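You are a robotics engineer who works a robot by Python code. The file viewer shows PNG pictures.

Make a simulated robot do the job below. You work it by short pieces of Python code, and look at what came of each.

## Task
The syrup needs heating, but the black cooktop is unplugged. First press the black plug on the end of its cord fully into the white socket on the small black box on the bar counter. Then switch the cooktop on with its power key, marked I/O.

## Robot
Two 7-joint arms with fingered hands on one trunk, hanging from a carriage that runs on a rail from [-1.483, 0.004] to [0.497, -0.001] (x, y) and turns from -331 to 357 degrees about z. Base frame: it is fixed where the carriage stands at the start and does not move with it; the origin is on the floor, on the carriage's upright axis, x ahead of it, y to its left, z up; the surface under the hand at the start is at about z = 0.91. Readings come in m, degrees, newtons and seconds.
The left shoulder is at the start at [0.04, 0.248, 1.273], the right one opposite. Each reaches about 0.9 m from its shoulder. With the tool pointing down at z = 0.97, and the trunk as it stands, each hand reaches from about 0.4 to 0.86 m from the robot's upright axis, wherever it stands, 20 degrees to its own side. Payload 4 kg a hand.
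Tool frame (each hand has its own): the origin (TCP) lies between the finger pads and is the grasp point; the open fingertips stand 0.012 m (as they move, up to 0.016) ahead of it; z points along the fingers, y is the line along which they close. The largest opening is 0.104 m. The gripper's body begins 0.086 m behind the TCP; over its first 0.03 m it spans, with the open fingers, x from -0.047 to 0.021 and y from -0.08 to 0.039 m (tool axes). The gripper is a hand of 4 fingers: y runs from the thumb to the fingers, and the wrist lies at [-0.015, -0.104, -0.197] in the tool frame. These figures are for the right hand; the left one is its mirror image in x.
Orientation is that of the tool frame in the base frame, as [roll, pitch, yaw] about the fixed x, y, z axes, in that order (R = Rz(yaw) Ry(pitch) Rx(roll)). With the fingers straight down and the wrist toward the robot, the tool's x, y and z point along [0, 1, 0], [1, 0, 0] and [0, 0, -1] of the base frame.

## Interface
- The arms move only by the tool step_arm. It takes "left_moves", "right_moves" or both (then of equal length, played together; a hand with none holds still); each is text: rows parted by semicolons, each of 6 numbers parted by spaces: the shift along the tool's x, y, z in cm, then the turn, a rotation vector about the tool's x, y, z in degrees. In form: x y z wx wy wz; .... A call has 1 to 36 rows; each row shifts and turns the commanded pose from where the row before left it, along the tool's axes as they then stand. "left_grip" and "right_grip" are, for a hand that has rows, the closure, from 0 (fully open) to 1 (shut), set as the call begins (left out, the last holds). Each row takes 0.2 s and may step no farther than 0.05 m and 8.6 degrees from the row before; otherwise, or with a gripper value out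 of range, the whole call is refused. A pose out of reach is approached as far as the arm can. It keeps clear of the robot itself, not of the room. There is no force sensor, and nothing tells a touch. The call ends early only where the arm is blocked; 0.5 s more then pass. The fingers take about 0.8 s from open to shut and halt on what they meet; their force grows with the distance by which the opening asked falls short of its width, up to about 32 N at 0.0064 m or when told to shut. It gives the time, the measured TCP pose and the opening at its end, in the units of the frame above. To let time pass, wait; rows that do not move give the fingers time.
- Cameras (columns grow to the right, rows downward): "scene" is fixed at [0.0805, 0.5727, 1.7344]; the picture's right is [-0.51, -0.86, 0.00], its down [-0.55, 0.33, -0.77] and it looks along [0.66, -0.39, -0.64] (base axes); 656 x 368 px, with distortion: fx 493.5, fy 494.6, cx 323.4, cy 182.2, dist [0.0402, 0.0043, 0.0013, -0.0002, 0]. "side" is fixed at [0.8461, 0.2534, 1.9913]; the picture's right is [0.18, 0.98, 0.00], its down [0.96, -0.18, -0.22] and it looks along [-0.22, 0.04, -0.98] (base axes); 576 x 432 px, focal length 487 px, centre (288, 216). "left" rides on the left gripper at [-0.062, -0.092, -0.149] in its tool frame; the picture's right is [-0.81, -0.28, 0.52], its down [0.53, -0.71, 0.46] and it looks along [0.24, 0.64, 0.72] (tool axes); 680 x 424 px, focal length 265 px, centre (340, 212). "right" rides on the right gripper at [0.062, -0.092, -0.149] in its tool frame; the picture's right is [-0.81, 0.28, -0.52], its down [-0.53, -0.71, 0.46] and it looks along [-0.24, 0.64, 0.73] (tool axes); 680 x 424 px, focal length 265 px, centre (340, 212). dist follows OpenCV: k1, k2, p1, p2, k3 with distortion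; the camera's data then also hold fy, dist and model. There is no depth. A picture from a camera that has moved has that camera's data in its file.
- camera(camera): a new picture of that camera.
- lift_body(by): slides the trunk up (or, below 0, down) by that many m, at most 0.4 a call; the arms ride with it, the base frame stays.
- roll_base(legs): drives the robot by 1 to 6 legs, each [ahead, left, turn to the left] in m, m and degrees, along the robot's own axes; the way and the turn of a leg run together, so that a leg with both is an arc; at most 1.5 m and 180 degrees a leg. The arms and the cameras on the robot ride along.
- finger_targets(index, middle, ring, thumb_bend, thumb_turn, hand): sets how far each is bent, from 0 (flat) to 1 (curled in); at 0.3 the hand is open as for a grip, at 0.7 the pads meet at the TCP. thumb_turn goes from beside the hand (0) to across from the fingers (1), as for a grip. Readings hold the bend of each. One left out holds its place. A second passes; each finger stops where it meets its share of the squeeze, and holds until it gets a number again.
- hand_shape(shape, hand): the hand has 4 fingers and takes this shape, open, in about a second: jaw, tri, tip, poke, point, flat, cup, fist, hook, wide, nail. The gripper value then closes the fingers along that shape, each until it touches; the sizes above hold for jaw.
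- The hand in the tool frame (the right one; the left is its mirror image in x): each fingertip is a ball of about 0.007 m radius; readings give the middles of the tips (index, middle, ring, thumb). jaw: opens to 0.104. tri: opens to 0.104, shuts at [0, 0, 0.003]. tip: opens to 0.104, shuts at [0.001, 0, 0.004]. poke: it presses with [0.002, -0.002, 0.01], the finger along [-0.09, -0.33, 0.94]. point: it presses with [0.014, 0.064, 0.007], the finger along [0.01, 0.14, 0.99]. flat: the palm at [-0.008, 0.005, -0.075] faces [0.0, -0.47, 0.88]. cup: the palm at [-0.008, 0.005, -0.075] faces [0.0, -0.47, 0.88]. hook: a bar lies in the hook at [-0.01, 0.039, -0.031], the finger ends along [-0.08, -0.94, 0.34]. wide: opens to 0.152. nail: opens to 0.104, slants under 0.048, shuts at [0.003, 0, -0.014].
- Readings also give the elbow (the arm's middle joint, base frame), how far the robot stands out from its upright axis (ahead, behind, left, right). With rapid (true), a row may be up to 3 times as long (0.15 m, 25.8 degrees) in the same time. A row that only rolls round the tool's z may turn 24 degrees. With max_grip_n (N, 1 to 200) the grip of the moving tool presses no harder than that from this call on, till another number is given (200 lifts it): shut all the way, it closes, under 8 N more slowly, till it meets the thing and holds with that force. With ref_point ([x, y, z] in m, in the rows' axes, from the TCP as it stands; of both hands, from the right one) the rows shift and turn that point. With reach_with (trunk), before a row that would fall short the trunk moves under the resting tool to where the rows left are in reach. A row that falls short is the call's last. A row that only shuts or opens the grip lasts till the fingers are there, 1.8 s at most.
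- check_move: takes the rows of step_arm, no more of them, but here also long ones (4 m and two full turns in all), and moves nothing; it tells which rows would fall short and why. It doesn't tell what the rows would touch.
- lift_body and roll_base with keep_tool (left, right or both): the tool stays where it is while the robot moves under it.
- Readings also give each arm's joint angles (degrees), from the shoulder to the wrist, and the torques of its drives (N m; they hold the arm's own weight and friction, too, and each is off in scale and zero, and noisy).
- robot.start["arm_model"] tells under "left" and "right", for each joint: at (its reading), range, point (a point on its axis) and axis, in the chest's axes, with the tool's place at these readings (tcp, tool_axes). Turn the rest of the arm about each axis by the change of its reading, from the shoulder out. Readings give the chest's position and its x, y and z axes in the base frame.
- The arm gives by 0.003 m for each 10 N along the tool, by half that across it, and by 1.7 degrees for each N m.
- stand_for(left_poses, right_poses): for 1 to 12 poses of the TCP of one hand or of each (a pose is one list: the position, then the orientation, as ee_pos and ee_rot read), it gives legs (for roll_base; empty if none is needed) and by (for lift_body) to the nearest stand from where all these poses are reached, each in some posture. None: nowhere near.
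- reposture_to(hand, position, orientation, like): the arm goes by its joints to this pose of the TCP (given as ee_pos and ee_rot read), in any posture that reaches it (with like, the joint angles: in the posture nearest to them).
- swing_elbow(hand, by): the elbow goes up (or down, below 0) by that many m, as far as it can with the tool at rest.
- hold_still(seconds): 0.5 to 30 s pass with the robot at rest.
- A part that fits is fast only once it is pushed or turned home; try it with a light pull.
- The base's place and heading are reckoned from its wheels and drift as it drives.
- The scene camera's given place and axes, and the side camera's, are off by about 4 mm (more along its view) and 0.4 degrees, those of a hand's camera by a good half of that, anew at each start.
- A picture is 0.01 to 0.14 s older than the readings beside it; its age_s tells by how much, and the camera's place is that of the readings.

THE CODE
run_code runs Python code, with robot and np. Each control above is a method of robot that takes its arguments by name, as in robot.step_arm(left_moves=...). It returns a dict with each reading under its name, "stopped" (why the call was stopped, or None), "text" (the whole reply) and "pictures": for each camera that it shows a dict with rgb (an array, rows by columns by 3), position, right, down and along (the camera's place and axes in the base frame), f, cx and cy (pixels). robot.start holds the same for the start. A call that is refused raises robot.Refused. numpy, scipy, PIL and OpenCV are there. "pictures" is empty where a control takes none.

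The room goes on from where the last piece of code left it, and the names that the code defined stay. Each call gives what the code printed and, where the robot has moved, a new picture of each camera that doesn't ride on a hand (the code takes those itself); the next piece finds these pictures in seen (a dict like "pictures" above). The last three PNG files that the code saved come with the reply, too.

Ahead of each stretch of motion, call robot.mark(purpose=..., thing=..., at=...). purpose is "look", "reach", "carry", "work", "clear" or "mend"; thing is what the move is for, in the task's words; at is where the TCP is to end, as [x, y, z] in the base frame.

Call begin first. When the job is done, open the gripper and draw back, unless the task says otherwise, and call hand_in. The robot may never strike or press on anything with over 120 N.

Request:
begin()

```text
The code runs in /workdir/runs/start0.
time_s: 0.0
left_ee_pos: [0.3722, 0.4104, 1.2054]
left_ee_rot: [179.9, 0.0, 90.0]
left_opening: 0.1033
left_shape: jaw
left_bend: [0.3, 0.3, 0.3, 0.3, 0.97]
left_fingertips: [[-0.0059, 0.0579, 0.0033], [0.011, 0.059, 0.004], [0.0282, 0.0604, 0.0003], [-0.0005, -0.059, 0.0021]]
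left_joint angles: [-17.1, 69.3, 53.3, 134.9, 79.7, -96.6, 27.6]
left_joint torques: [5.01, 11.76, 5.51, -0.21, -0.28, 0.81, 0.08]
left_elbow: [0.0326, 0.5599, 1.1792]
right_ee_pos: [0.5597, -0.0539, 1.2565]
right_ee_rot: [-180.0, 0.0, 90.0]
right_opening: 0.1036
right_shape: jaw
right_bend: [0.3, 0.3, 0.3, 0.3, 0.97]
right_fingertips: [[0.0062, 0.0583, 0.0033], [-0.0111, 0.0591, 0.0038], [-0.0286, 0.0587, -0.0003], [-0.0007, -0.0588, 0.0018]]
right_joint angles: [123.3, 29.4, -101.5, 98.9, -95.3, 77.4, -109.6]
right_joint torques: [14.4, 1.5, 6.29, -2.96, -0.69, -0.57, -0.06]
right_elbow: [0.2913, -0.382, 1.4323]
trunk travel left (down, up): [-0.475, 0.288]
robot x, y, heading: [0.0011, 0.0025, -0.0]
stands out: [0.635, 0.094, 0.635, 0.452]
chest position: [0.0001, -0.0003, 1.2729]
chest axes: [[1.0, 0.0, 0.0], [0.0, 1.0, 0.0], [0.0, 0.0, 1.0]]
at 0 s; pictures: scene, side
```

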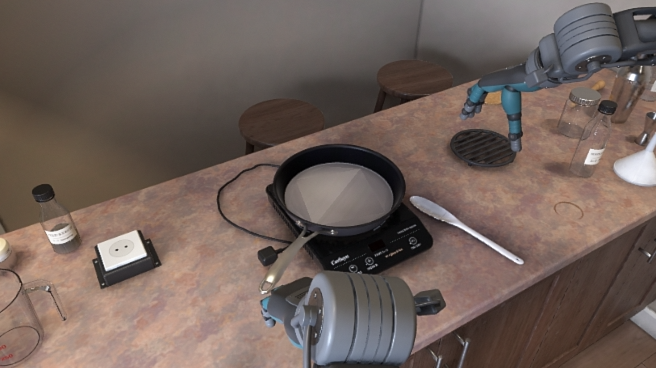

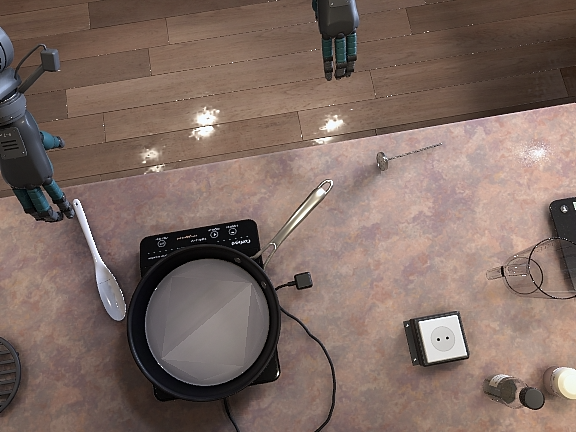

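```python
import numpy as np, cv2
from PIL import Image
from scipy.spatial.transform import Rotation as Rot
print(robot.start.keys())
P={}
for c in ['scene','side','left','right']:
    r=robot.camera(camera=c)
    p=r['pictures'][c]; P[c]=p
    print(c,{k:v for k,v in p.items() if k!='rgb'})
def crop(p,x0,y0,x1,y1,s,name):
    im=p['rgb'][y0:y1,x0:x1]
    im=cv2.resize(im,None,fx=s,fy=s,interpolation=cv2.INTER_CUBIC)
    Image.fromarray(im).save(name)
crop(P['side'],240,230,500,400,5,'a.png')
crop(P['scene'],60,190,320,320,5,'b.png')
crop(P['left'],0,0,680,424,2,'c.png')
print(robot.start['arm_model'])
```

```text
dict_keys(['stopped', 'text', 'time_s', 'left_ee_pos', 'left_ee_rot', 'left_opening', 'left_shape', 'left_bend', 'left_fingertips', 'left_joint angles', 'left_joint torques', 'left_elbow', 'right_ee_pos', 'right_ee_rot', 'right_opening', 'right_shape', 'right_bend', 'right_fingertips', 'right_joint angles', 'right_joint torques', 'right_elbow', 'trunk travel left (down, up)', 'robot x, y, heading', 'stands out', 'chest position', 'chest axes', 'pictures', 'arm_model'])
scene {'position': array([0.0805, 0.5727, 1.7344]), 'right': array([-0.5098, -0.8603,  0.    ]), 'down': array([-0.5516,  0.3269, -0.7674]), 'along': array([ 0.6602, -0.3912, -0.6412]), 'f': 493.5, 'cx': 323.4, 'cy': 182.2, 'fy': 494.6, 'dist': array([ 0.0402,  0.0043,  0.0013, -0.0002,  0.    ]), 'model': 'radial', 'age_s': 0.111}
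side {'position': array([0.8461, 0.2534, 1.9913]), 'right': array([0.1798, 0.9837, 0.    ]), 'down': array([ 0.9597, -0.1754, -0.2195]), 'along': array([-0.2159,  0.0395, -0.9756]), 'f': 486.6, 'cx': 288.0, 'cy': 216.0, 'age_s': 0.067}
left {'position': array([0.2815, 0.3473, 1.3554]), 'right': array([-0.2748, -0.8099, -0.5183]), 'down': array([-0.7135,  0.5331, -0.4548]), 'along': array([ 0.6446,  0.2448, -0.7243]), 'f': 264.6, 'cx': 340.0, 'cy': 212.0, 'age_s': 0.029}
right {'position': array([0.4676, 0.0066, 1.4063]), 'right': array([ 0.2755, -0.8112,  0.5159]), 'down': array([-0.7124, -0.5325, -0.457 ]), 'along': array([ 0.6454, -0.2417, -0.7246]), 'f': 264.6, 'cx': 340.0, 'cy': 212.0, 'age_s': 0.032}
{'left': {'at': [-17.11, 69.3, 53.29, 134.94, 79.67, -96.59, 27.55], 'range': [[-66.0, 170.0], [-23.0, 147.0], [-147.0, 147.0], [2.0, 144.0], [-164.0, 164.0], [-115.0, 115.0], [-172.0, 172.0]], 'point': [[0.04, 0.1765, 0.0], [0.04, 0.2483, 0.0], [0.0299, 0.3393, -0.0329], [0.0306, 0.5605, -0.093], [0.1169, 0.5353, -0.0186], [0.2684, 0.4253, 0.1299], [0.3015, 0.4253, 0.086]], 'axis': [[0.0, -1.0, 0.0], [0.9557, 0.0, -0.2942], [0.104, -0.9355, 0.3378], [0.6017, -0.2113, -0.7703], [-0.634, 0.4603, -0.6215], [-0.3701, -0.8862, -0.2788], [-0.6019, 0.0001, 0.7986]], 'slides': [False, False, False, False, False, False, False], 'tcp': [0.3729, 0.4103, -0.0673], 'tool_axes': [[0.0007, 1.0, 0.0004], [1.0, -0.0007, 0.0001], [0.0001, 0.0004, -1.0]]}, 'right': {'at': [123.3, 29.45, -101.47, 98.9, -95.31, 77.4, -109.62], 'range': [[-66.0, 170.0], [-23.0, 147.0], [-147.0, 147.0], [2.0, 144.0], [-164.0, 164.0], [-115.0, 115.0], [-172.0, 172.0]], 'point': [[0.04, -0.1765, 0.0], [0.04, -0.2483, 0.0], [0.1108, -0.2961, 0.0466], [0.2919, -0.3815, 0.1582], [0.3607, -0.289, 0.1758], [0.4547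, -0.0693, 0.1813], [0.4878, -0.0693, 0.1373]], 'axis': [[0.0, -1.0, 0.0], [0.549, 0.0, -0.8358], [0.7278, -0.4916, 0.478], [-0.4563, 0.1732, 0.8728], [0.3932, 0.9192, 0.0231], [-0.7526, 0.3362, -0.5661], [0.6012, 0.0003, -0.7991]], 'slides': [False, False, False, False, False, False, False], 'tcp': [0.559, -0.0543, -0.016], 'tool_axes': [[0.0002, 1.0, 0.0005], [1.0, -0.0002, -0.0008], [-0.0008, 0.0005, -1.0]]}}
at 0 s; pictures: a.png, b.png, c.png
```

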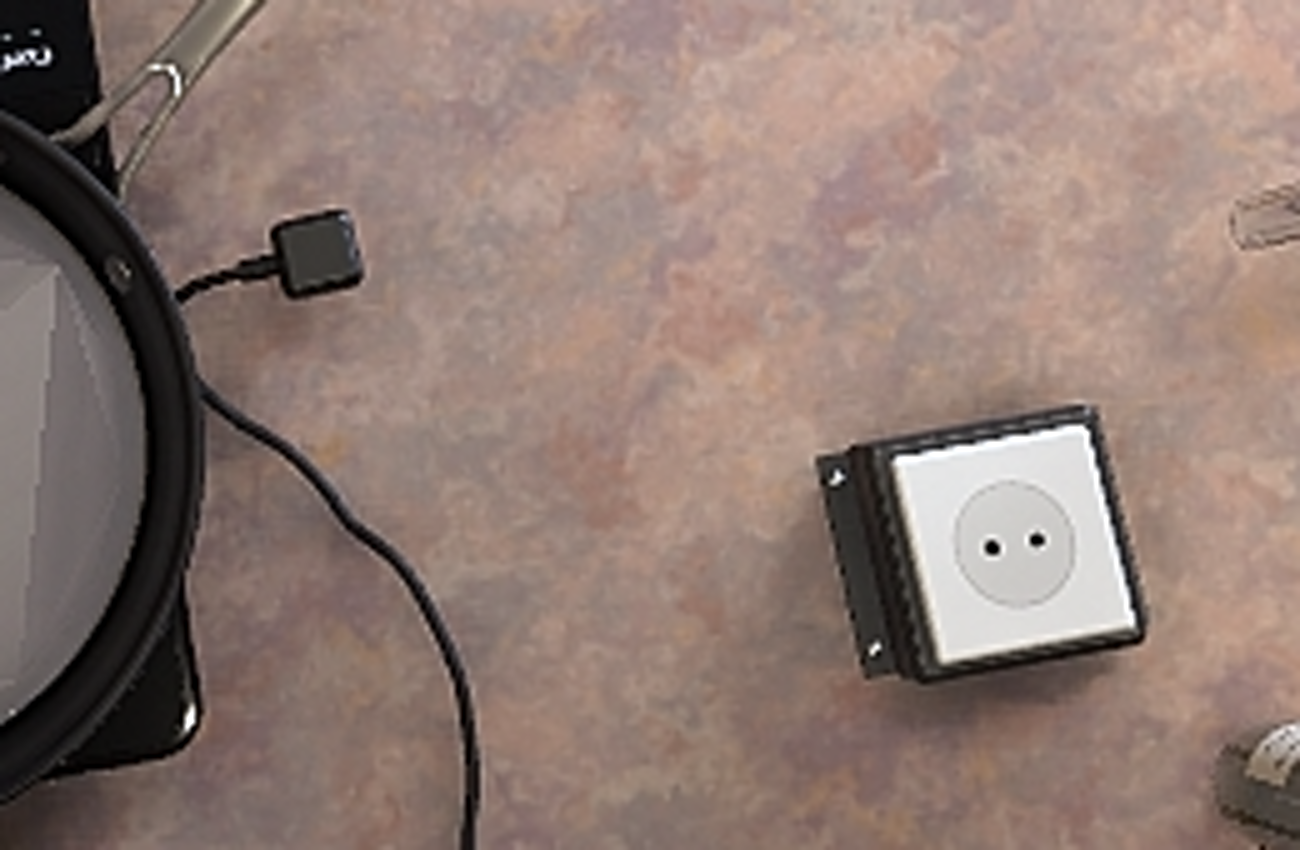

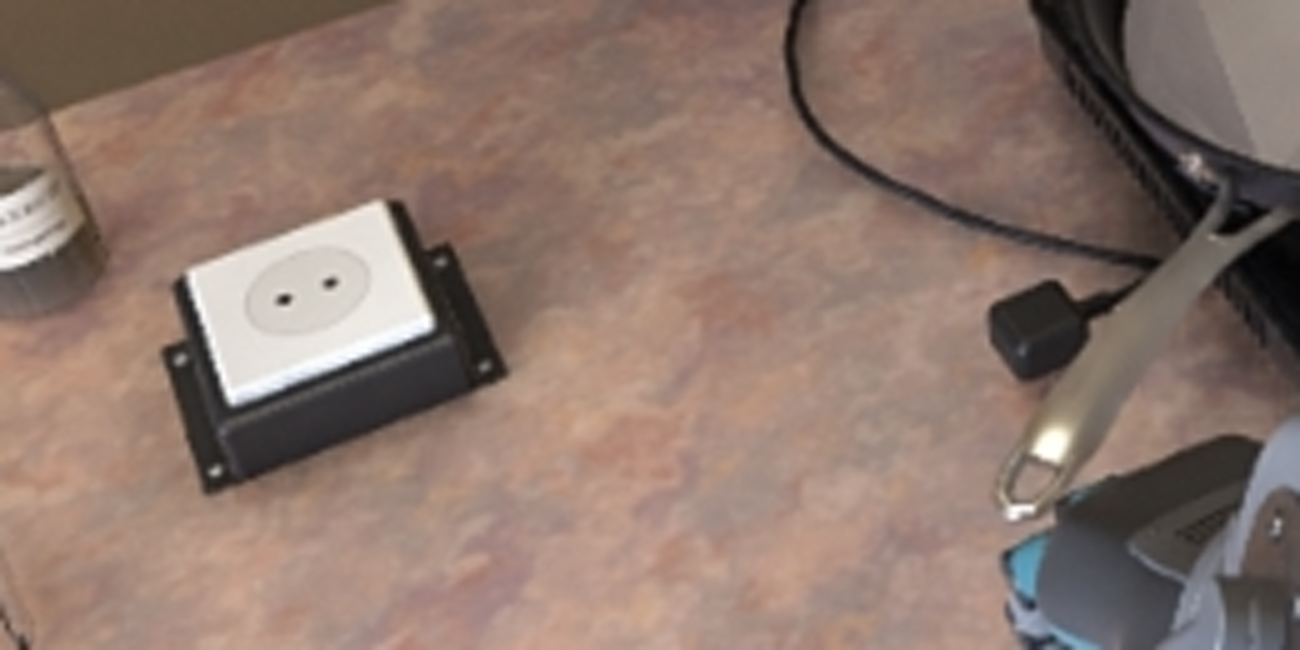

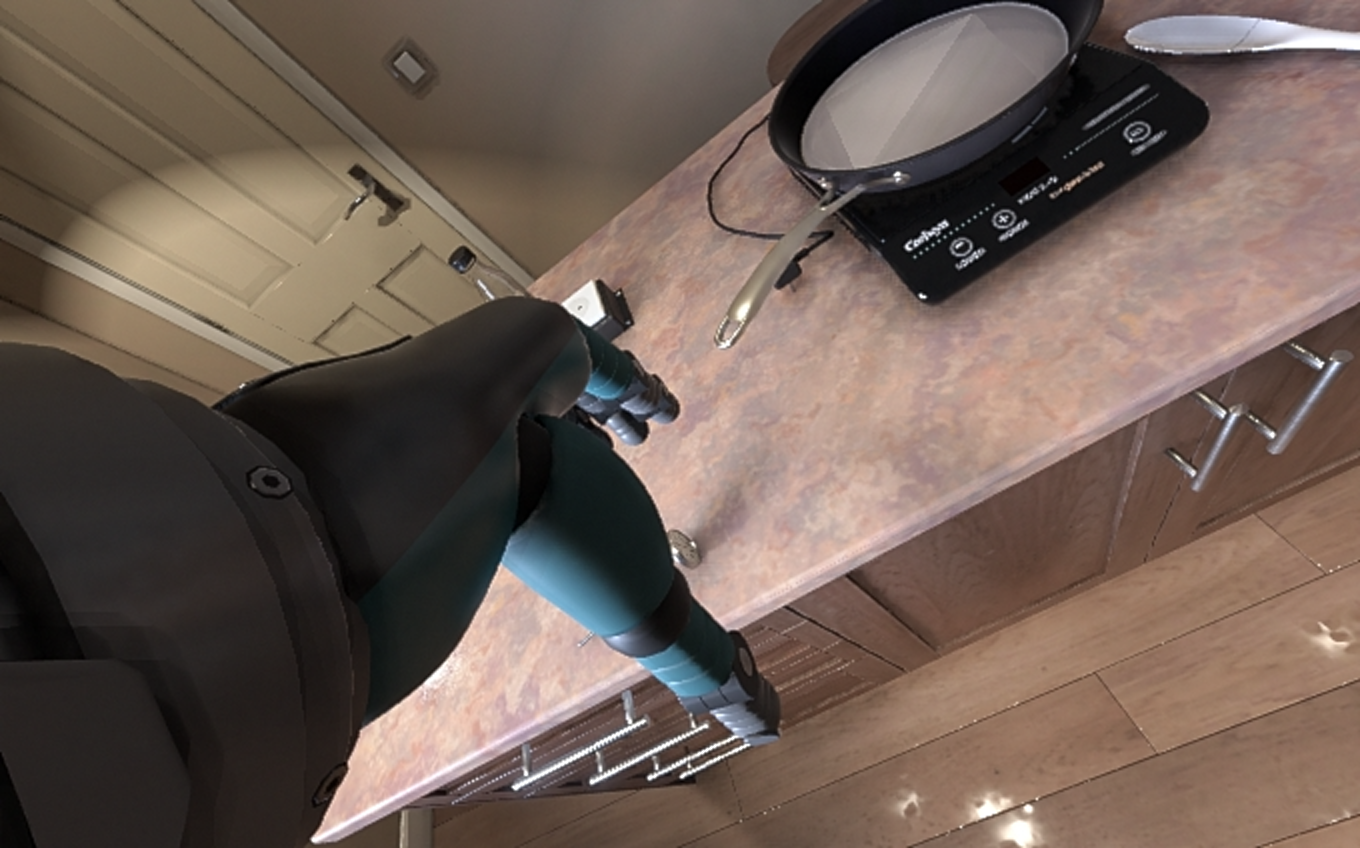

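```python
crop(P['left'],360,100,440,170,14,'a.png')
crop(P['left'],430,20,620,160,7,'b.png')
crop(P['right'],0,0,680,424,2,'c.png')
```

```text
at 0 s; pictures: a.png, b.png, c.png
```

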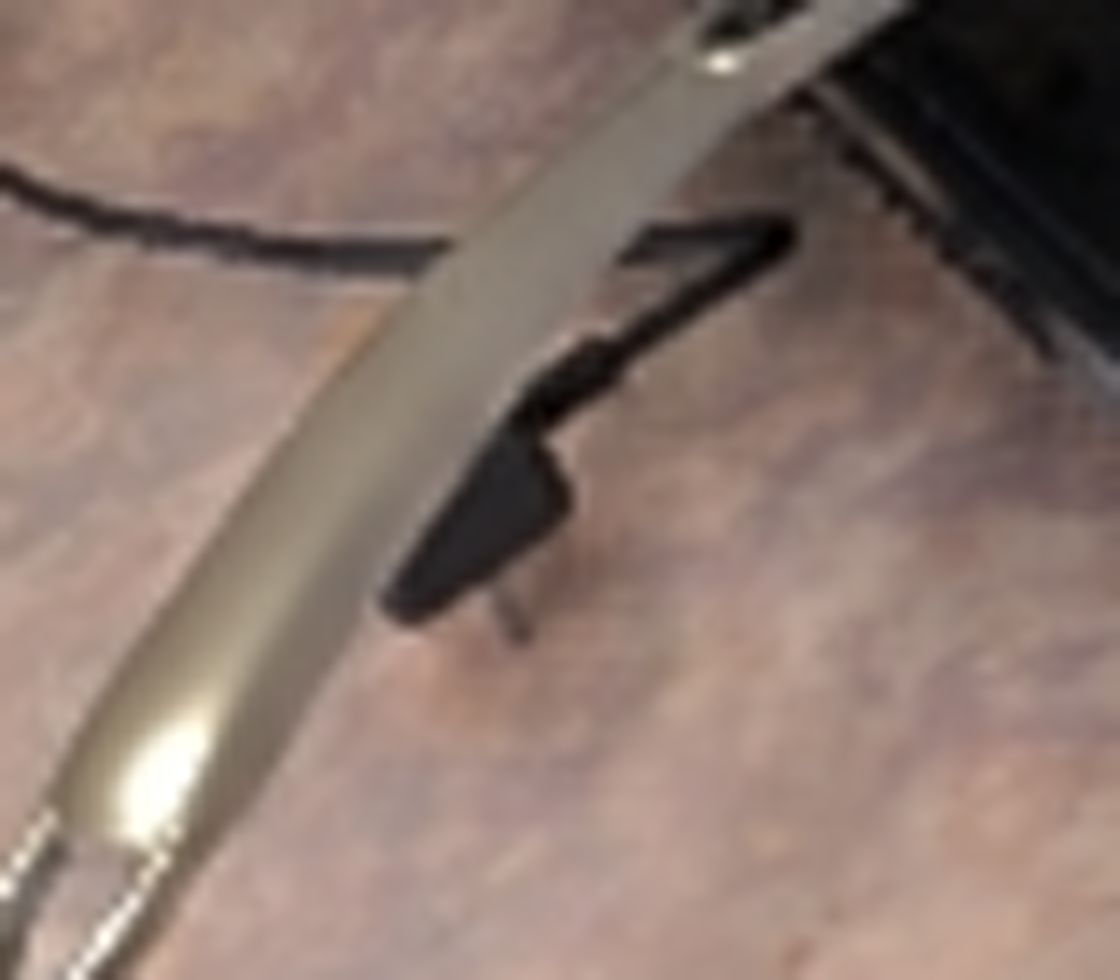

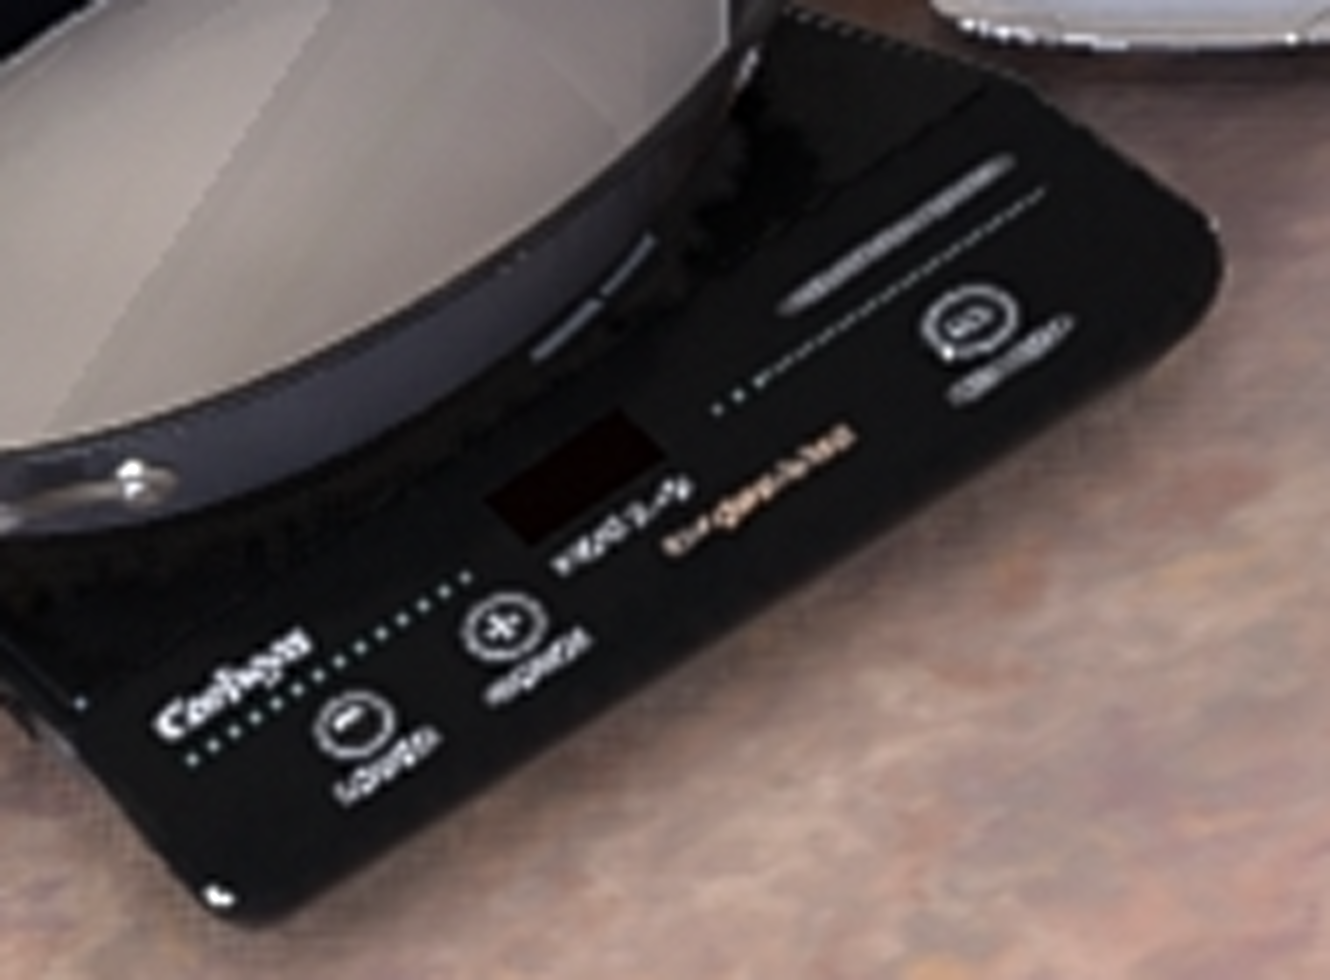

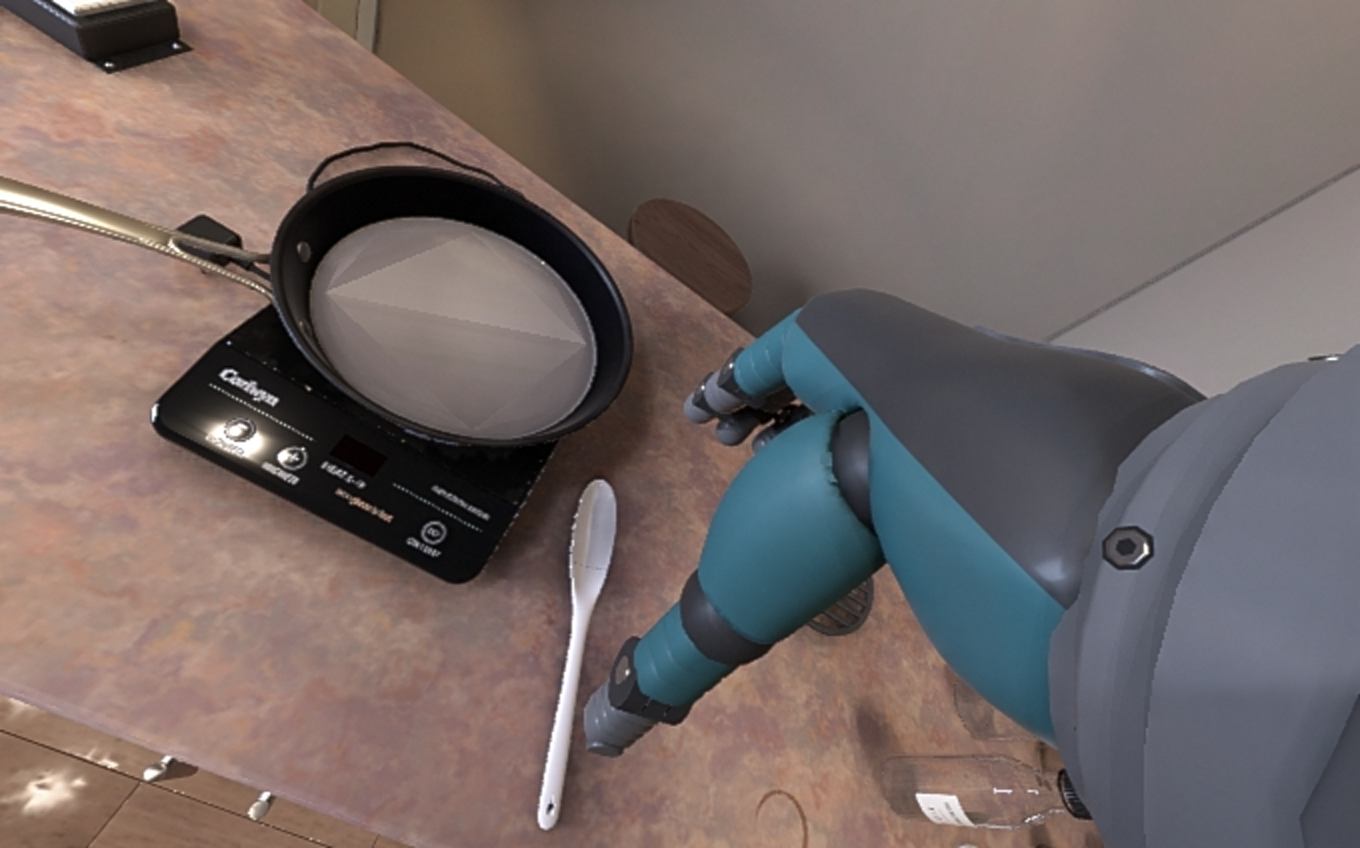

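```python
def Kmat(p): return np.array([[p['f'],0,p['cx']],[0,p.get('fy',p['f']),p['cy']],[0,0,1.]])
def ray(p,uv):
    if 'dist' in p:
        x,y=cv2.undistortPoints(np.array([[uv]],float),Kmat(p),np.array(p['dist']))[0,0]
    else:
        x=(uv[0]-p['cx'])/p['f']; y=(uv[1]-p['cy'])/p['f']
    d=np.array(p['along'])+x*np.array(p['right'])+y*np.array(p['down'])
    return np.array(p['position']),d/np.linalg.norm(d)
def proj(p,X):
    X=np.atleast_2d(np.array(X,float))-p['position']
    c=np.stack([X@p['right'],X@p['down'],X@p['along']],1)
    uv,_=cv2.projectPoints(c,np.zeros(3),np.zeros(3),Kmat(p),np.array(p.get('dist',np.zeros(5)),float))
    return uv[:,0].squeeze()
def onz(p,uv,z):
    o,d=ray(p,uv); return o+d*(z-o[2])/d[2]
def tri(obs):
    A=np.zeros((3,3));b=np.zeros(3)
    for p,uv in obs:
        o,d=ray(p,uv);M=np.eye(3)-np.outer(d,d);A+=M;b+=M@o
    X=np.linalg.solve(A,b)
    return X,[np.round(proj(p,X)-uv,1) for p,uv in obs]
def un(x0,y0,s,u,v): return (x0+(u+.5)/s-.5,y0+(v+.5)/s-.5)
np.set_printoptions(precision=4,suppress=True)
sd=lambda u,v:(P['side'],un(240,230,5,u,v))
sc=lambda u,v:(P['scene'],un(60,190,5,u,v))
lf=lambda u,v:(P['left'],un(0,0,2,u,v))
rt=lambda u,v:(P['right'],un(0,0,2,u,v))
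print('hole L(y+)',tri([sd(1037,540),sc(284,299)]))
print('hole R',tri([sd(992,548),sc(331,283)]))
print('plate corners')
print(tri([sd(1087,425),sc(229,404)]));print(tri([sd(893,459),sc(436,328)]));print(tri([sd(940,664),sc(382,199)]));print(tri([sd(1135,627),sc(186,274)]))
print('screws',tri([sd(836,477),sc(486,367),rt(110,67)]),tri([sd(875,650),sc(442,261),rt(177,46)]))
print('plug top',tri([sd(318,252),sc(1035,315)]))
print('handle end',tri([(P['side'],(329,183)),sc(1018,508),lf(722,343)]))
print('key IO',tri([(P['side'],(161,243)),(P['scene'],(413,241)),lf(1136,132),rt(433,532)]))
print('key +',tri([(P['side'],(214,234)),(P['scene'],(369,261)),lf(1004,219),rt(292,457)]))
print('key -',tri([(P['side'],(232,231)),(P['scene'],(353,268)),lf(961,247),rt(239,431)]))
crop(P['side'],270,255,335,305,18,'a.png')
crop(P['scene'],240,230,305,280,18,'b.png')
crop(P['right'],70,90,150,160,14,'c.png')
```

```text
hole L(y+) (array([0.9316, 0.5808, 0.9386]), [array([1.8, 0.2]), array([1.8, 0.1])])
hole R (array([0.9314, 0.5615, 0.938 ]), [array([1.7, 0.2]), array([1.7, 0. ])])
plate corners
(array([0.8893, 0.6144, 0.9338]), [array([1.3, 0.1]), array([1.4, 0. ])])
(array([0.8885, 0.5302, 0.9324]), [array([1.4, 0.2]), array([1.4, 0. ])])
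(array([0.9733, 0.5294, 0.9362]), [array([1.8, 0.2]), array([1.7, 0.1])])
(array([0.9736, 0.6138, 0.9336]), [array([1.7, 0.2]), array([1.7, 0.1])])
screws (array([0.8917, 0.5149, 0.9025]), [array([ 2.7, -0.5]), array([ 1.1, -2.3]), array([0.4, 3.1])]) (array([0.9648, 0.5143, 0.9039]), [array([ 2.8, -0.8]), array([ 0.8, -2.6]), array([0.4, 3.4])])
plug top (array([0.7595, 0.3071, 0.9369]), [array([2.1, 0.4]), array([ 2.1, -0.2])])
handle end (array([0.5881, 0.3885, 1.0577]), [array([ 2.3, -0.2]), array([ 1.1, -3.3]), array([2.2, 2.4])])
key IO (array([0.6273, 0.0194, 0.9493]), [array([2.7, 0.6]), array([ 0.6, -3.7]), array([3.1, 2.8]), array([-0.3,  0.4])])
key + (array([0.6276, 0.1352, 0.9501]), [array([2.5, 0.2]), array([ 0.9, -3.6]), array([1.5, 2.7]), array([0.1, 0.8])])
key - (array([0.6278, 0.1747, 0.9499]), [array([2.4, 0.1]), array([ 1.1, -3.2]), array([1.8, 2.5]), array([0.4, 0.1])])
at 0 s; pictures: a.png, b.png, c.png
```

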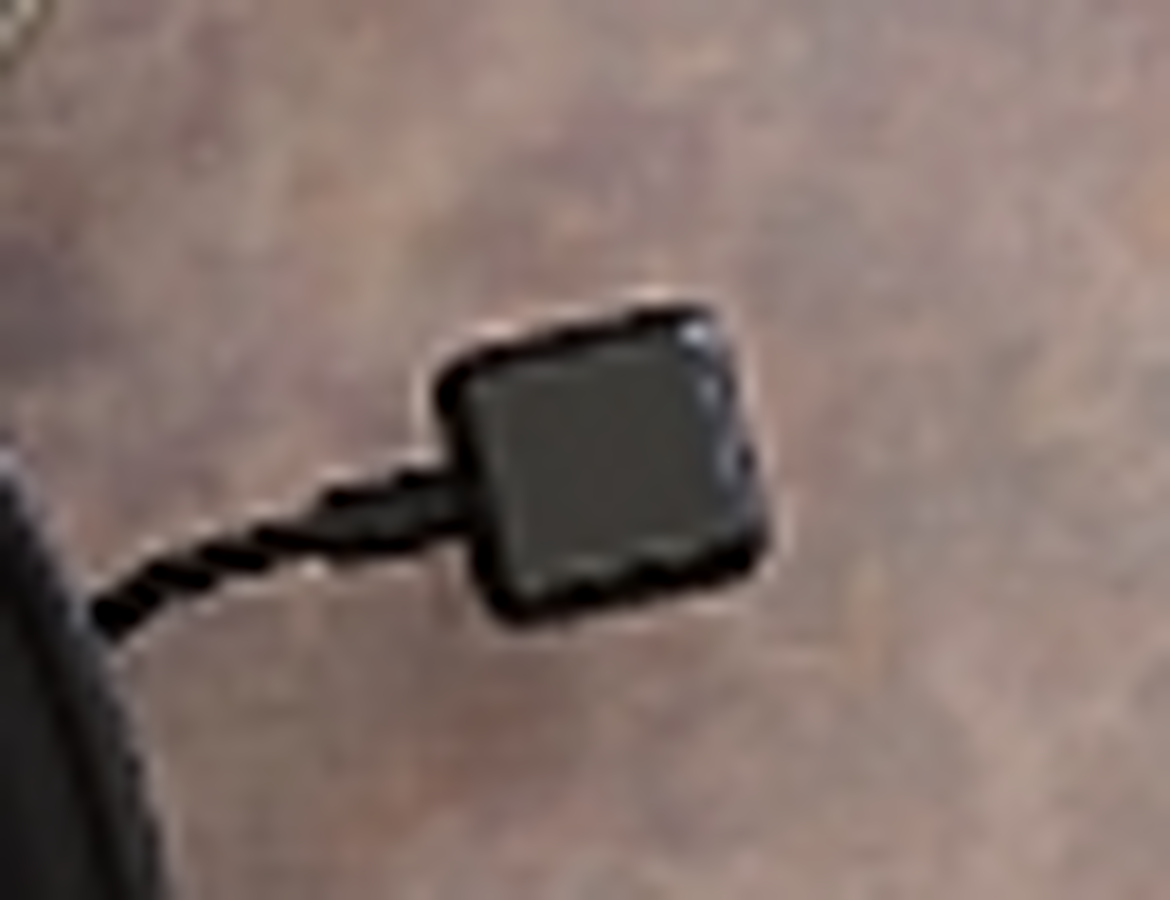

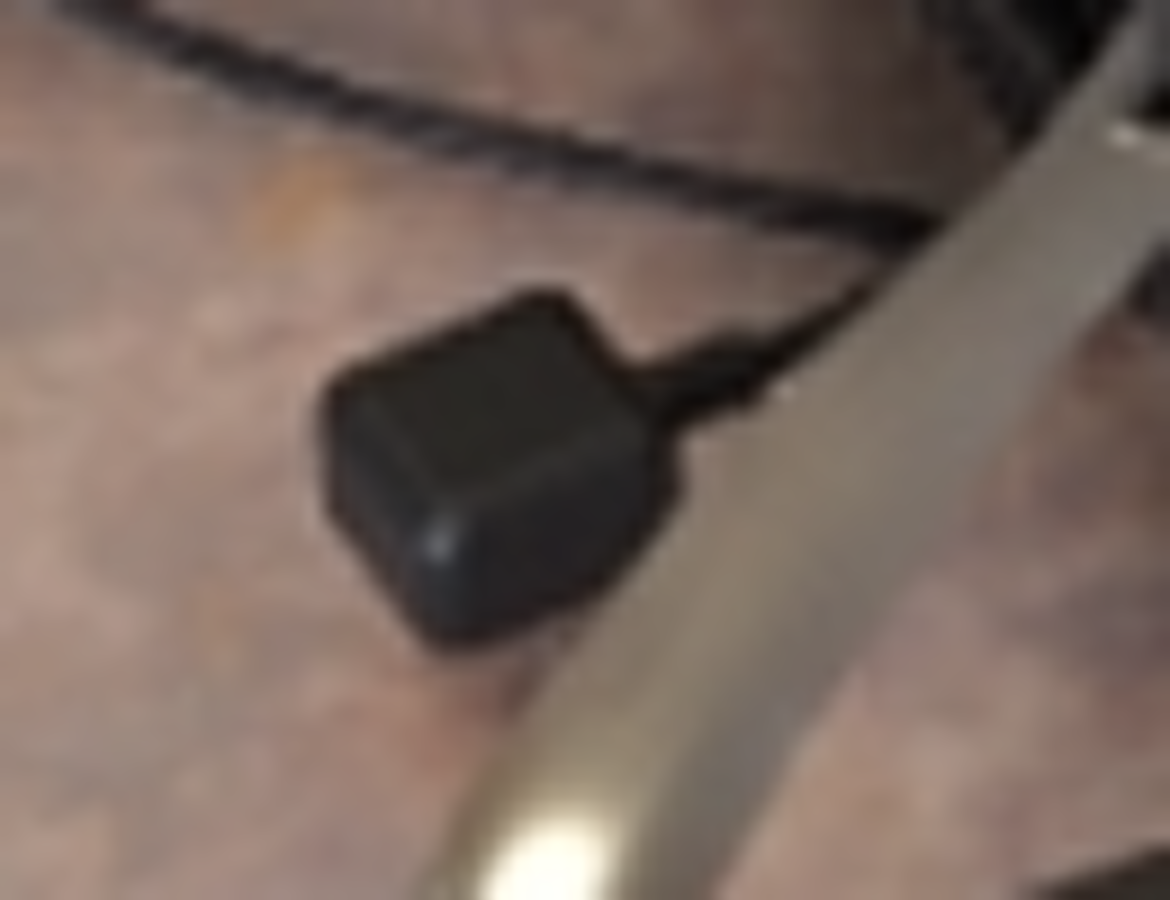

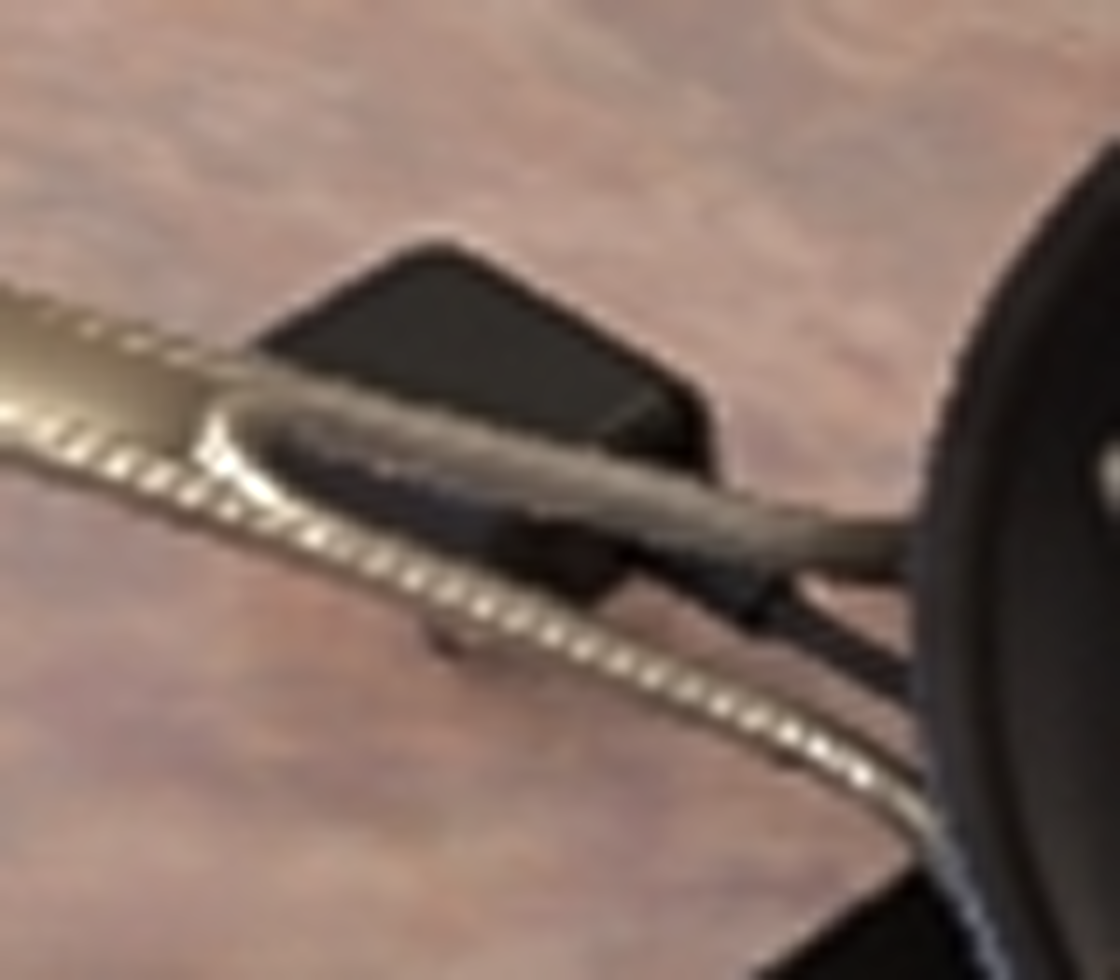

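```python
from scipy.optimize import least_squares
def rect(p,z,x0=0.45,x1=1.15,y0=-0.35,y1=0.85,res=0.001):
    xs=np.arange(x1,x0,-res); ys=np.arange(y1,y0,-res)
    X,Y=np.meshgrid(xs,ys,indexing='ij')
    pts=np.stack([X.ravel(),Y.ravel(),np.full(X.size,z)],1)
    uv=fproj(p,pts).reshape(X.shape+(2,)).astype(np.float32)
    im=cv2.remap(p['rgb'],uv[...,0],uv[...,1],cv2.INTER_CUBIC,borderValue=0)
    return im,xs,ys
def fproj(p,X):
    X=np.atleast_2d(np.array(X,float))-p['position']
    w=X@p['along']; bad=w<0.02; w=np.where(bad,1,w)
    x=X@p['right']/w; y=X@p['down']/w
    if 'dist' in p:
        k1,k2,p1,p2,k3=p['dist']; r2=x*x+y*y; q=1+k1*r2+k2*r2*r2
        x,y=x*q+2*p1*x*y+p2*(r2+2*x*x), y*q+p1*(r2+2*y*y)+2*p2*x*y
    uv=np.stack([p['f']*x+p['cx'],p.get('fy',p['f'])*y+p['cy']],1)
    uv[bad]=-1e4
    return uv
ims=[rect(P[c],0.91)[0] for c in P]
Image.fromarray(np.vstack([np.hstack(ims[:2]),np.hstack(ims[2:])])).resize((1800,1050)).save('a.png')
```

```text
at 0 s; pictures: a.png
```

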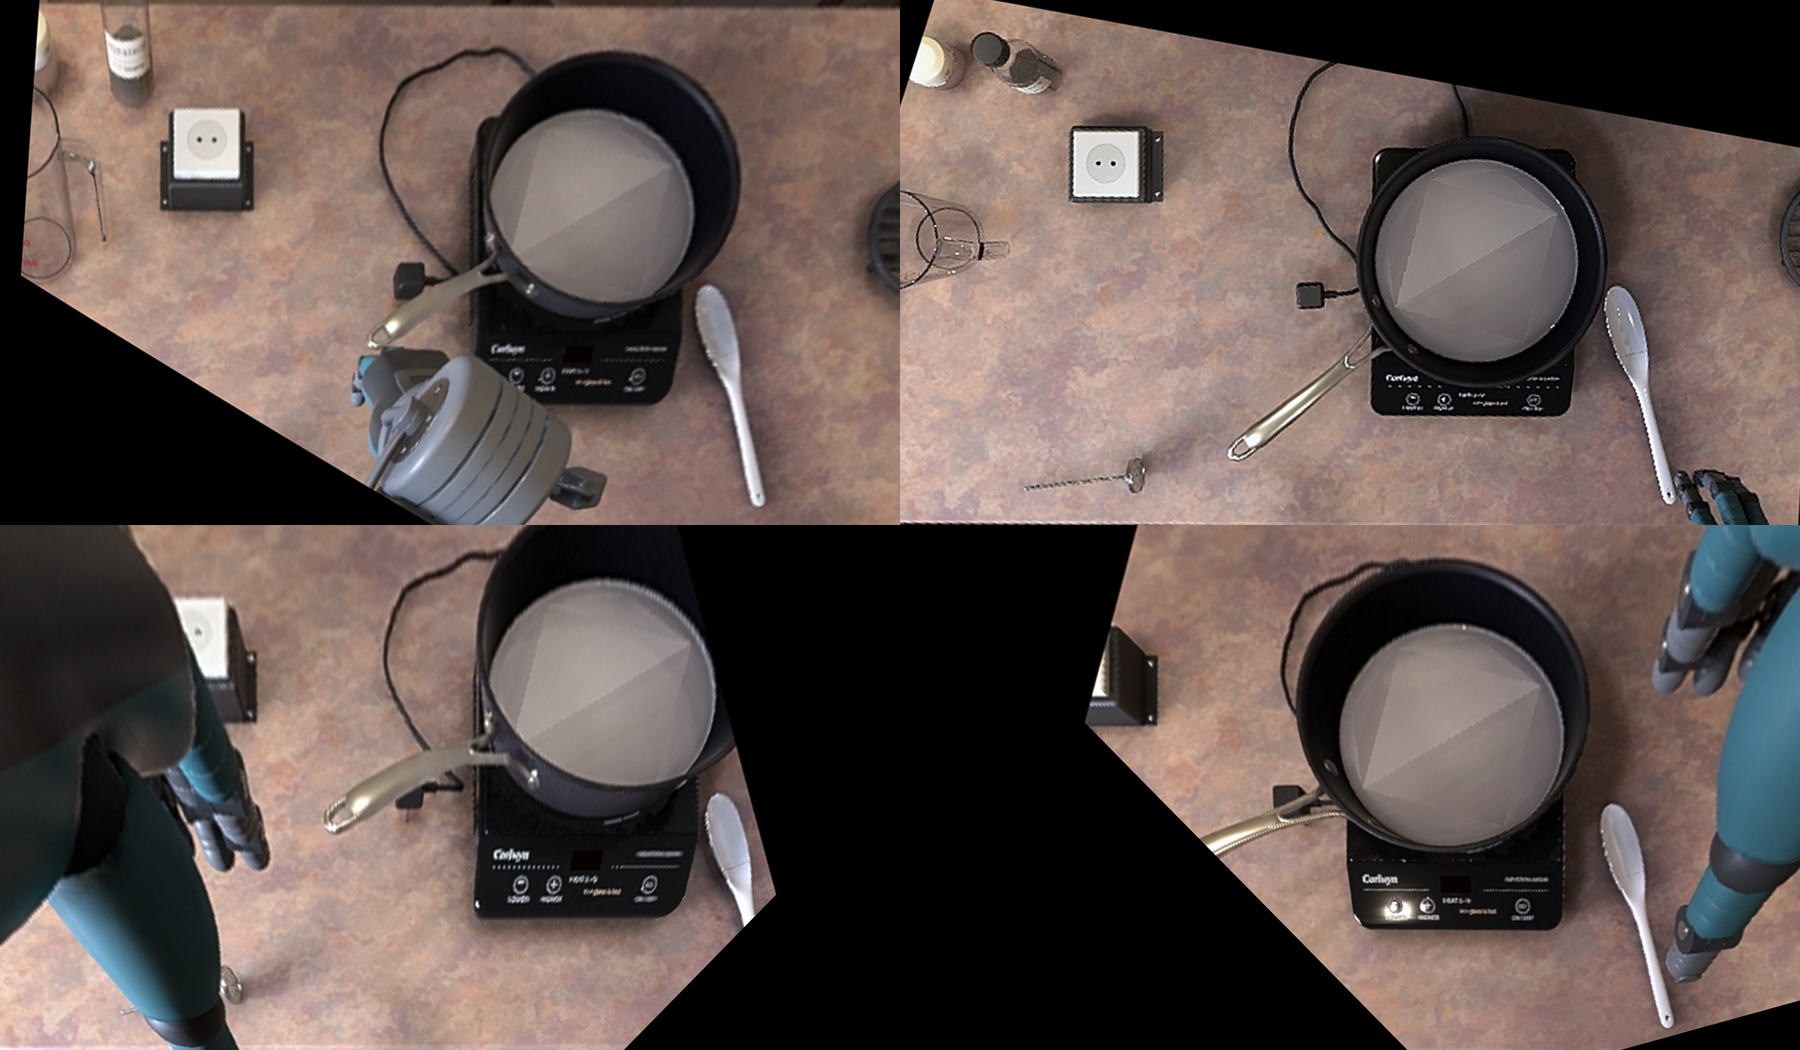

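```python
def prep(im):
    f=im.astype(np.float32)
    g=np.log(f+10)
    hp=cv2.GaussianBlur(g,(0,0),1.5)-cv2.GaussianBlur(g,(0,0),10)
    r,gg,b=f[...,0],f[...,1],f[...,2]
    bl=cv2.GaussianBlur(f,(0,0),1.5)
    m=(bl[...,0]>70)&(bl[...,0]>bl[...,1]*1.06)&(bl[...,0]>bl[...,2]*1.02)
    return hp,m
def match(pa,pb,z,half=24,srch=22,step=28,thr=0.75,**kw):
    A,xs,ys=rect(pa,z,**kw);B,_,_=rect(pb,z,**kw)
    res=xs[0]-xs[1]
    a,ma=prep(A);b,mb=prep(B)
    out=[]
    R=half+srch
    for i in range(R,len(xs)-R,step):
        for j in range(R,len(ys)-R,step):
            h=half+8
            if ma[i-h:i+h+1,j-h:j+h+1].mean()<0.995 or mb[i-h:i+h+1,j-h:j+h+1].mean()<0.995: continue
            c=cv2.matchTemplate(b[i-R:i+R+1,j-R:j+R+1],a[i-half:i+half+1,j-half:j+half+1],cv2.TM_CCOEFF_NORMED)
            k=np.unravel_index(c.argmax(),c.shape)
            if c[k]<thr or min(k)==0 or max(k)==2*srch: continue
            di=0.5*(c[k[0]-1,k[1]]-c[k[0]+1,k[1]])/(c[k[0]-1,k[1]]-2*c[k]+c[k[0]+1,k[1]])
            dj=0.5*(c[k[0],k[1]-1]-c[k[0],k[1]+1])/(c[k[0],k[1]-1]-2*c[k]+c[k[0],k[1]+1])
            Xa=np.array([xs[i],ys[j],z]); Xb=Xa-res*np.array([k[0]+di-srch,k[1]+dj-srch,0])
            out.append((fproj(pa,Xa)[0],fproj(pb,Xb)[0]))
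    return out
def adj(p,d):
    q=dict(p);R=Rot.from_rotvec(d[3:6]).as_matrix()
    q['position']=p['position']+d[:3]
    for k in ['right','down','along']: q[k]=R@p[k]
    return q
def onzv(p,uv,z):
    uv=np.atleast_2d(np.array(uv,float))
    if 'dist' in p: xy=cv2.undistortPoints(uv[:,None,:].copy(),Kmat(p),np.array(p['dist']))[:,0]
    else: xy=(uv-[p['cx'],p['cy']])/p['f']
    d=p['along']+xy[:,:1]*p['right']+xy[:,1:]*p['down']
    return p['position']+d*((z-p['position'][2])/d[:,2:3])
names=list(P)
cur={c:P[c] for c in names}; zc=0.905
for it in range(2):
    M={}
    for i in range(4):
        for j in range(i+1,4):
            m=match(cur[names[i]],cur[names[j]],zc,thr=0.7)
            if m: M[i,j]=np.array(m)
    print({k:len(v) for k,v in M.items()})
    sig=[(0.004,0.4),(0.004,0.4),(0.0022,0.25),(0.0022,0.25)]
    def res(x):
        cs=[adj(P[n],x[6*i:6*i+6]) for i,n in enumerate(names)]
        r=[]
        for (i,j),m in M.items():
            r.append(((onzv(cs[i],m[:,0],x[-1])-onzv(cs[j],m[:,1],x[-1]))[:,:2]/0.0007).ravel())
        for i in range(4):
            r.append(x[6*i:6*i+3]/sig[i][0]); r.append(x[6*i+3:6*i+6]/np.radians(sig[i][1]))
        return np.concatenate(r)
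    s=least_squares(res,np.r_[np.zeros(24),zc],loss='soft_l1',x_scale=0.003)
    zc=s.x[-1]; cur={n:adj(P[n],s.x[6*i:6*i+6]) for i,n in enumerate(names)}
    print(zc,np.median(np.abs(s.fun))*0.7)
    for i,n in enumerate(names): print(n,s.x[6*i:6*i+3]*1000,np.degrees(s.x[6*i+3:6*i+6]))
D0={n:s.x[6*i:6*i+6] for i,n in enumerate(names)}
C=cur
sd=lambda u,v:(C['side'],un(240,230,5,u,v))
sc=lambda u,v:(C['scene'],un(60,190,5,u,v))
lf=lambda u,v:(C['left'],un(0,0,2,u,v))
rt=lambda u,v:(C['right'],un(0,0,2,u,v))
print('hole L(y+)',tri([sd(1037,540),sc(284,299)]))
print('hole R',tri([sd(992,548),sc(331,283)]))
print('screws',tri([sd(836,477),sc(486,367),rt(110,67)]),tri([sd(875,650),sc(442,261),rt(177,46)]))
print('plug top',tri([sd(318,252),sc(1035,315)]))
print('handle end',tri([(C['side'],(329,183)),sc(1018,508),lf(722,343)]))
print('key IO',tri([(C['side'],(161,243)),(C['scene'],(413,241)),lf(1136,132),rt(433,532)]))
print('pin tip',tri([(C['left'],un(360,100,14,522,638)),(C['right'],un(70,90,14,450,650))]))
```

```text
{(0, 1): 175, (0, 2): 33, (0, 3): 84, (1, 2): 102, (1, 3): 76, (2, 3): 85}
0.9162953088675159 0.10494177417075254
scene [ 2.5543 -9.281  -1.5094] [-0.1667 -0.4149  0.0124]
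side [-5.665   2.8221 -5.4941] [ 0.0485 -0.0362  0.2833]
left [ 0.4374 -1.694   4.385 ] [ 0.0182  0.3984 -0.253 ]
right [-0.0919  2.9143 -0.5802] [-0.1778 -0.0973  0.1091]
{(0, 1): 172, (0, 2): 83, (0, 3): 86, (1, 2): 95, (1, 3): 77, (2, 3): 87}
0.9176513833763648 0.10229420896973317
scene [ 3.8386 -9.4089 -1.6577] [-0.1553 -0.4079 -0.0745]
side [-6.2697  2.0345 -6.3653] [ 0.0644 -0.0238  0.1891]
left [ 0.7907 -1.5635  4.8808] [ 0.0308  0.3989 -0.3443]
right [-0.5811  3.3531 -0.5329] [-0.1601 -0.1123  0.0258]
hole L(y+) (array([0.9212, 0.5713, 0.9633]), [array([-0.,  0.]), array([-0.1,  0. ])])
hole R (array([0.921 , 0.5525, 0.9627]), [array([-0.1, -0. ]), array([-0.1,  0. ])])
screws (array([0.8843, 0.5069, 0.9179]), [array([-0.1,  0.1]), array([0.1, 0.3]), array([-0. , -0.3])]) (array([0.9559, 0.5064, 0.9197]), [array([-0.1, -0.2]), array([-0.2,  0. ]), array([0.2, 0.1])])
plug top (array([0.7544, 0.3047, 0.9593]), [array([0.1, 0. ]), array([ 0.1, -0. ])])
handle end (array([0.5857, 0.3842, 1.0683]), [array([ 0.2, -0.2]), array([-0.6, -0.1]), array([ 0.8, -0.2])])
key IO (array([0.6238, 0.0209, 0.9606]), [array([0.2, 0. ]), array([-0.4, -0.3]), array([0.4, 0. ]), array([-0. ,  0.4])])
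pin tip (array([0.745 , 0.3043, 0.9185]), [array([0., 0.]), array([-0., -0.])])
at 0 s; pictures: none, as the robot has not moved
```

```python
def Rof(rpy): return Rot.from_euler('xyz',rpy,degrees=True).as_matrix()
S0=robot.start
def overlay(p,box,s,name,pts=(),lines=(),gain=1.0):
    x0,y0,x1,y1=box
    im=p['rgb'][y0:y1,x0:x1]
    if gain!=1: im=(255*(im/255.)**(1/gain)).astype(np.uint8)
    im=cv2.resize(im,None,fx=s,fy=s,interpolation=cv2.INTER_CUBIC).copy()
    f=lambda X:((fproj(p,X)-[x0,y0]+.5)*s-.5)
    for X,col in pts:
        for u in f(X): cv2.circle(im,tuple(int(round(a)) for a in u),3,col,-1)
    for X,col in lines:
        cv2.polylines(im,[np.round(f(X)*16).astype(np.int32)],False,col,1,cv2.LINE_AA,4)
    if name: Image.fromarray(im).save(name)
    return im
def ring(c,n,r):
    n=np.array(n,float);n/=np.linalg.norm(n);a=np.cross(n,[0.3,0.5,0.1]);a/=np.linalg.norm(a);b=np.cross(n,a)
    t=np.linspace(0,2*np.pi,60)[:,None];return np.array(c)+r*(np.cos(t)*a+np.sin(t)*b)
def handlines(h):
    m=S0['arm_model'][h];ch=np.array(S0['chest position'])
    pt=np.array(m['point'])+ch;ax=np.array(m['axis'])
    L=[(np.vstack([pt,np.array(m['tcp'])+ch]),(255,255,0))]
    for d in (0,0.04,0.08,0.12):
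        L.append((ring(pt[5]-ax[6]*d,ax[6],0.04),(0,255,0)))
    L.append((np.array([pt[5]-ax[5]*0.06,pt[5]+ax[5]*0.06]),(255,0,0)))
    return L
overlay(C['scene'],(440,0,656,170),6,'a.png',lines=handlines('right'),gain=1.4)
overlay(C['scene'],(240,250,460,368),6,'b.png',lines=handlines('left'),gain=1.4)
overlay(C['side'],(0,0,140,240),5,'c.png',lines=handlines('right'),gain=1.4)
print('fork',tri([(C['side'],un(240,230,5,165,72)),sc(1222,228),(C['right'],un(70,90,14,210,440)),(C['left'],un(360,100,14,715,60))]))
```

```text
fork (array([0.681 , 0.2544, 1.0446]), [array([-0.1, -0.5]), array([-0.4,  1.5]), array([ 1.4, -0.6]), array([ 0.2, -1.2])])
at 0 s; pictures: a.png, b.png, c.png
```

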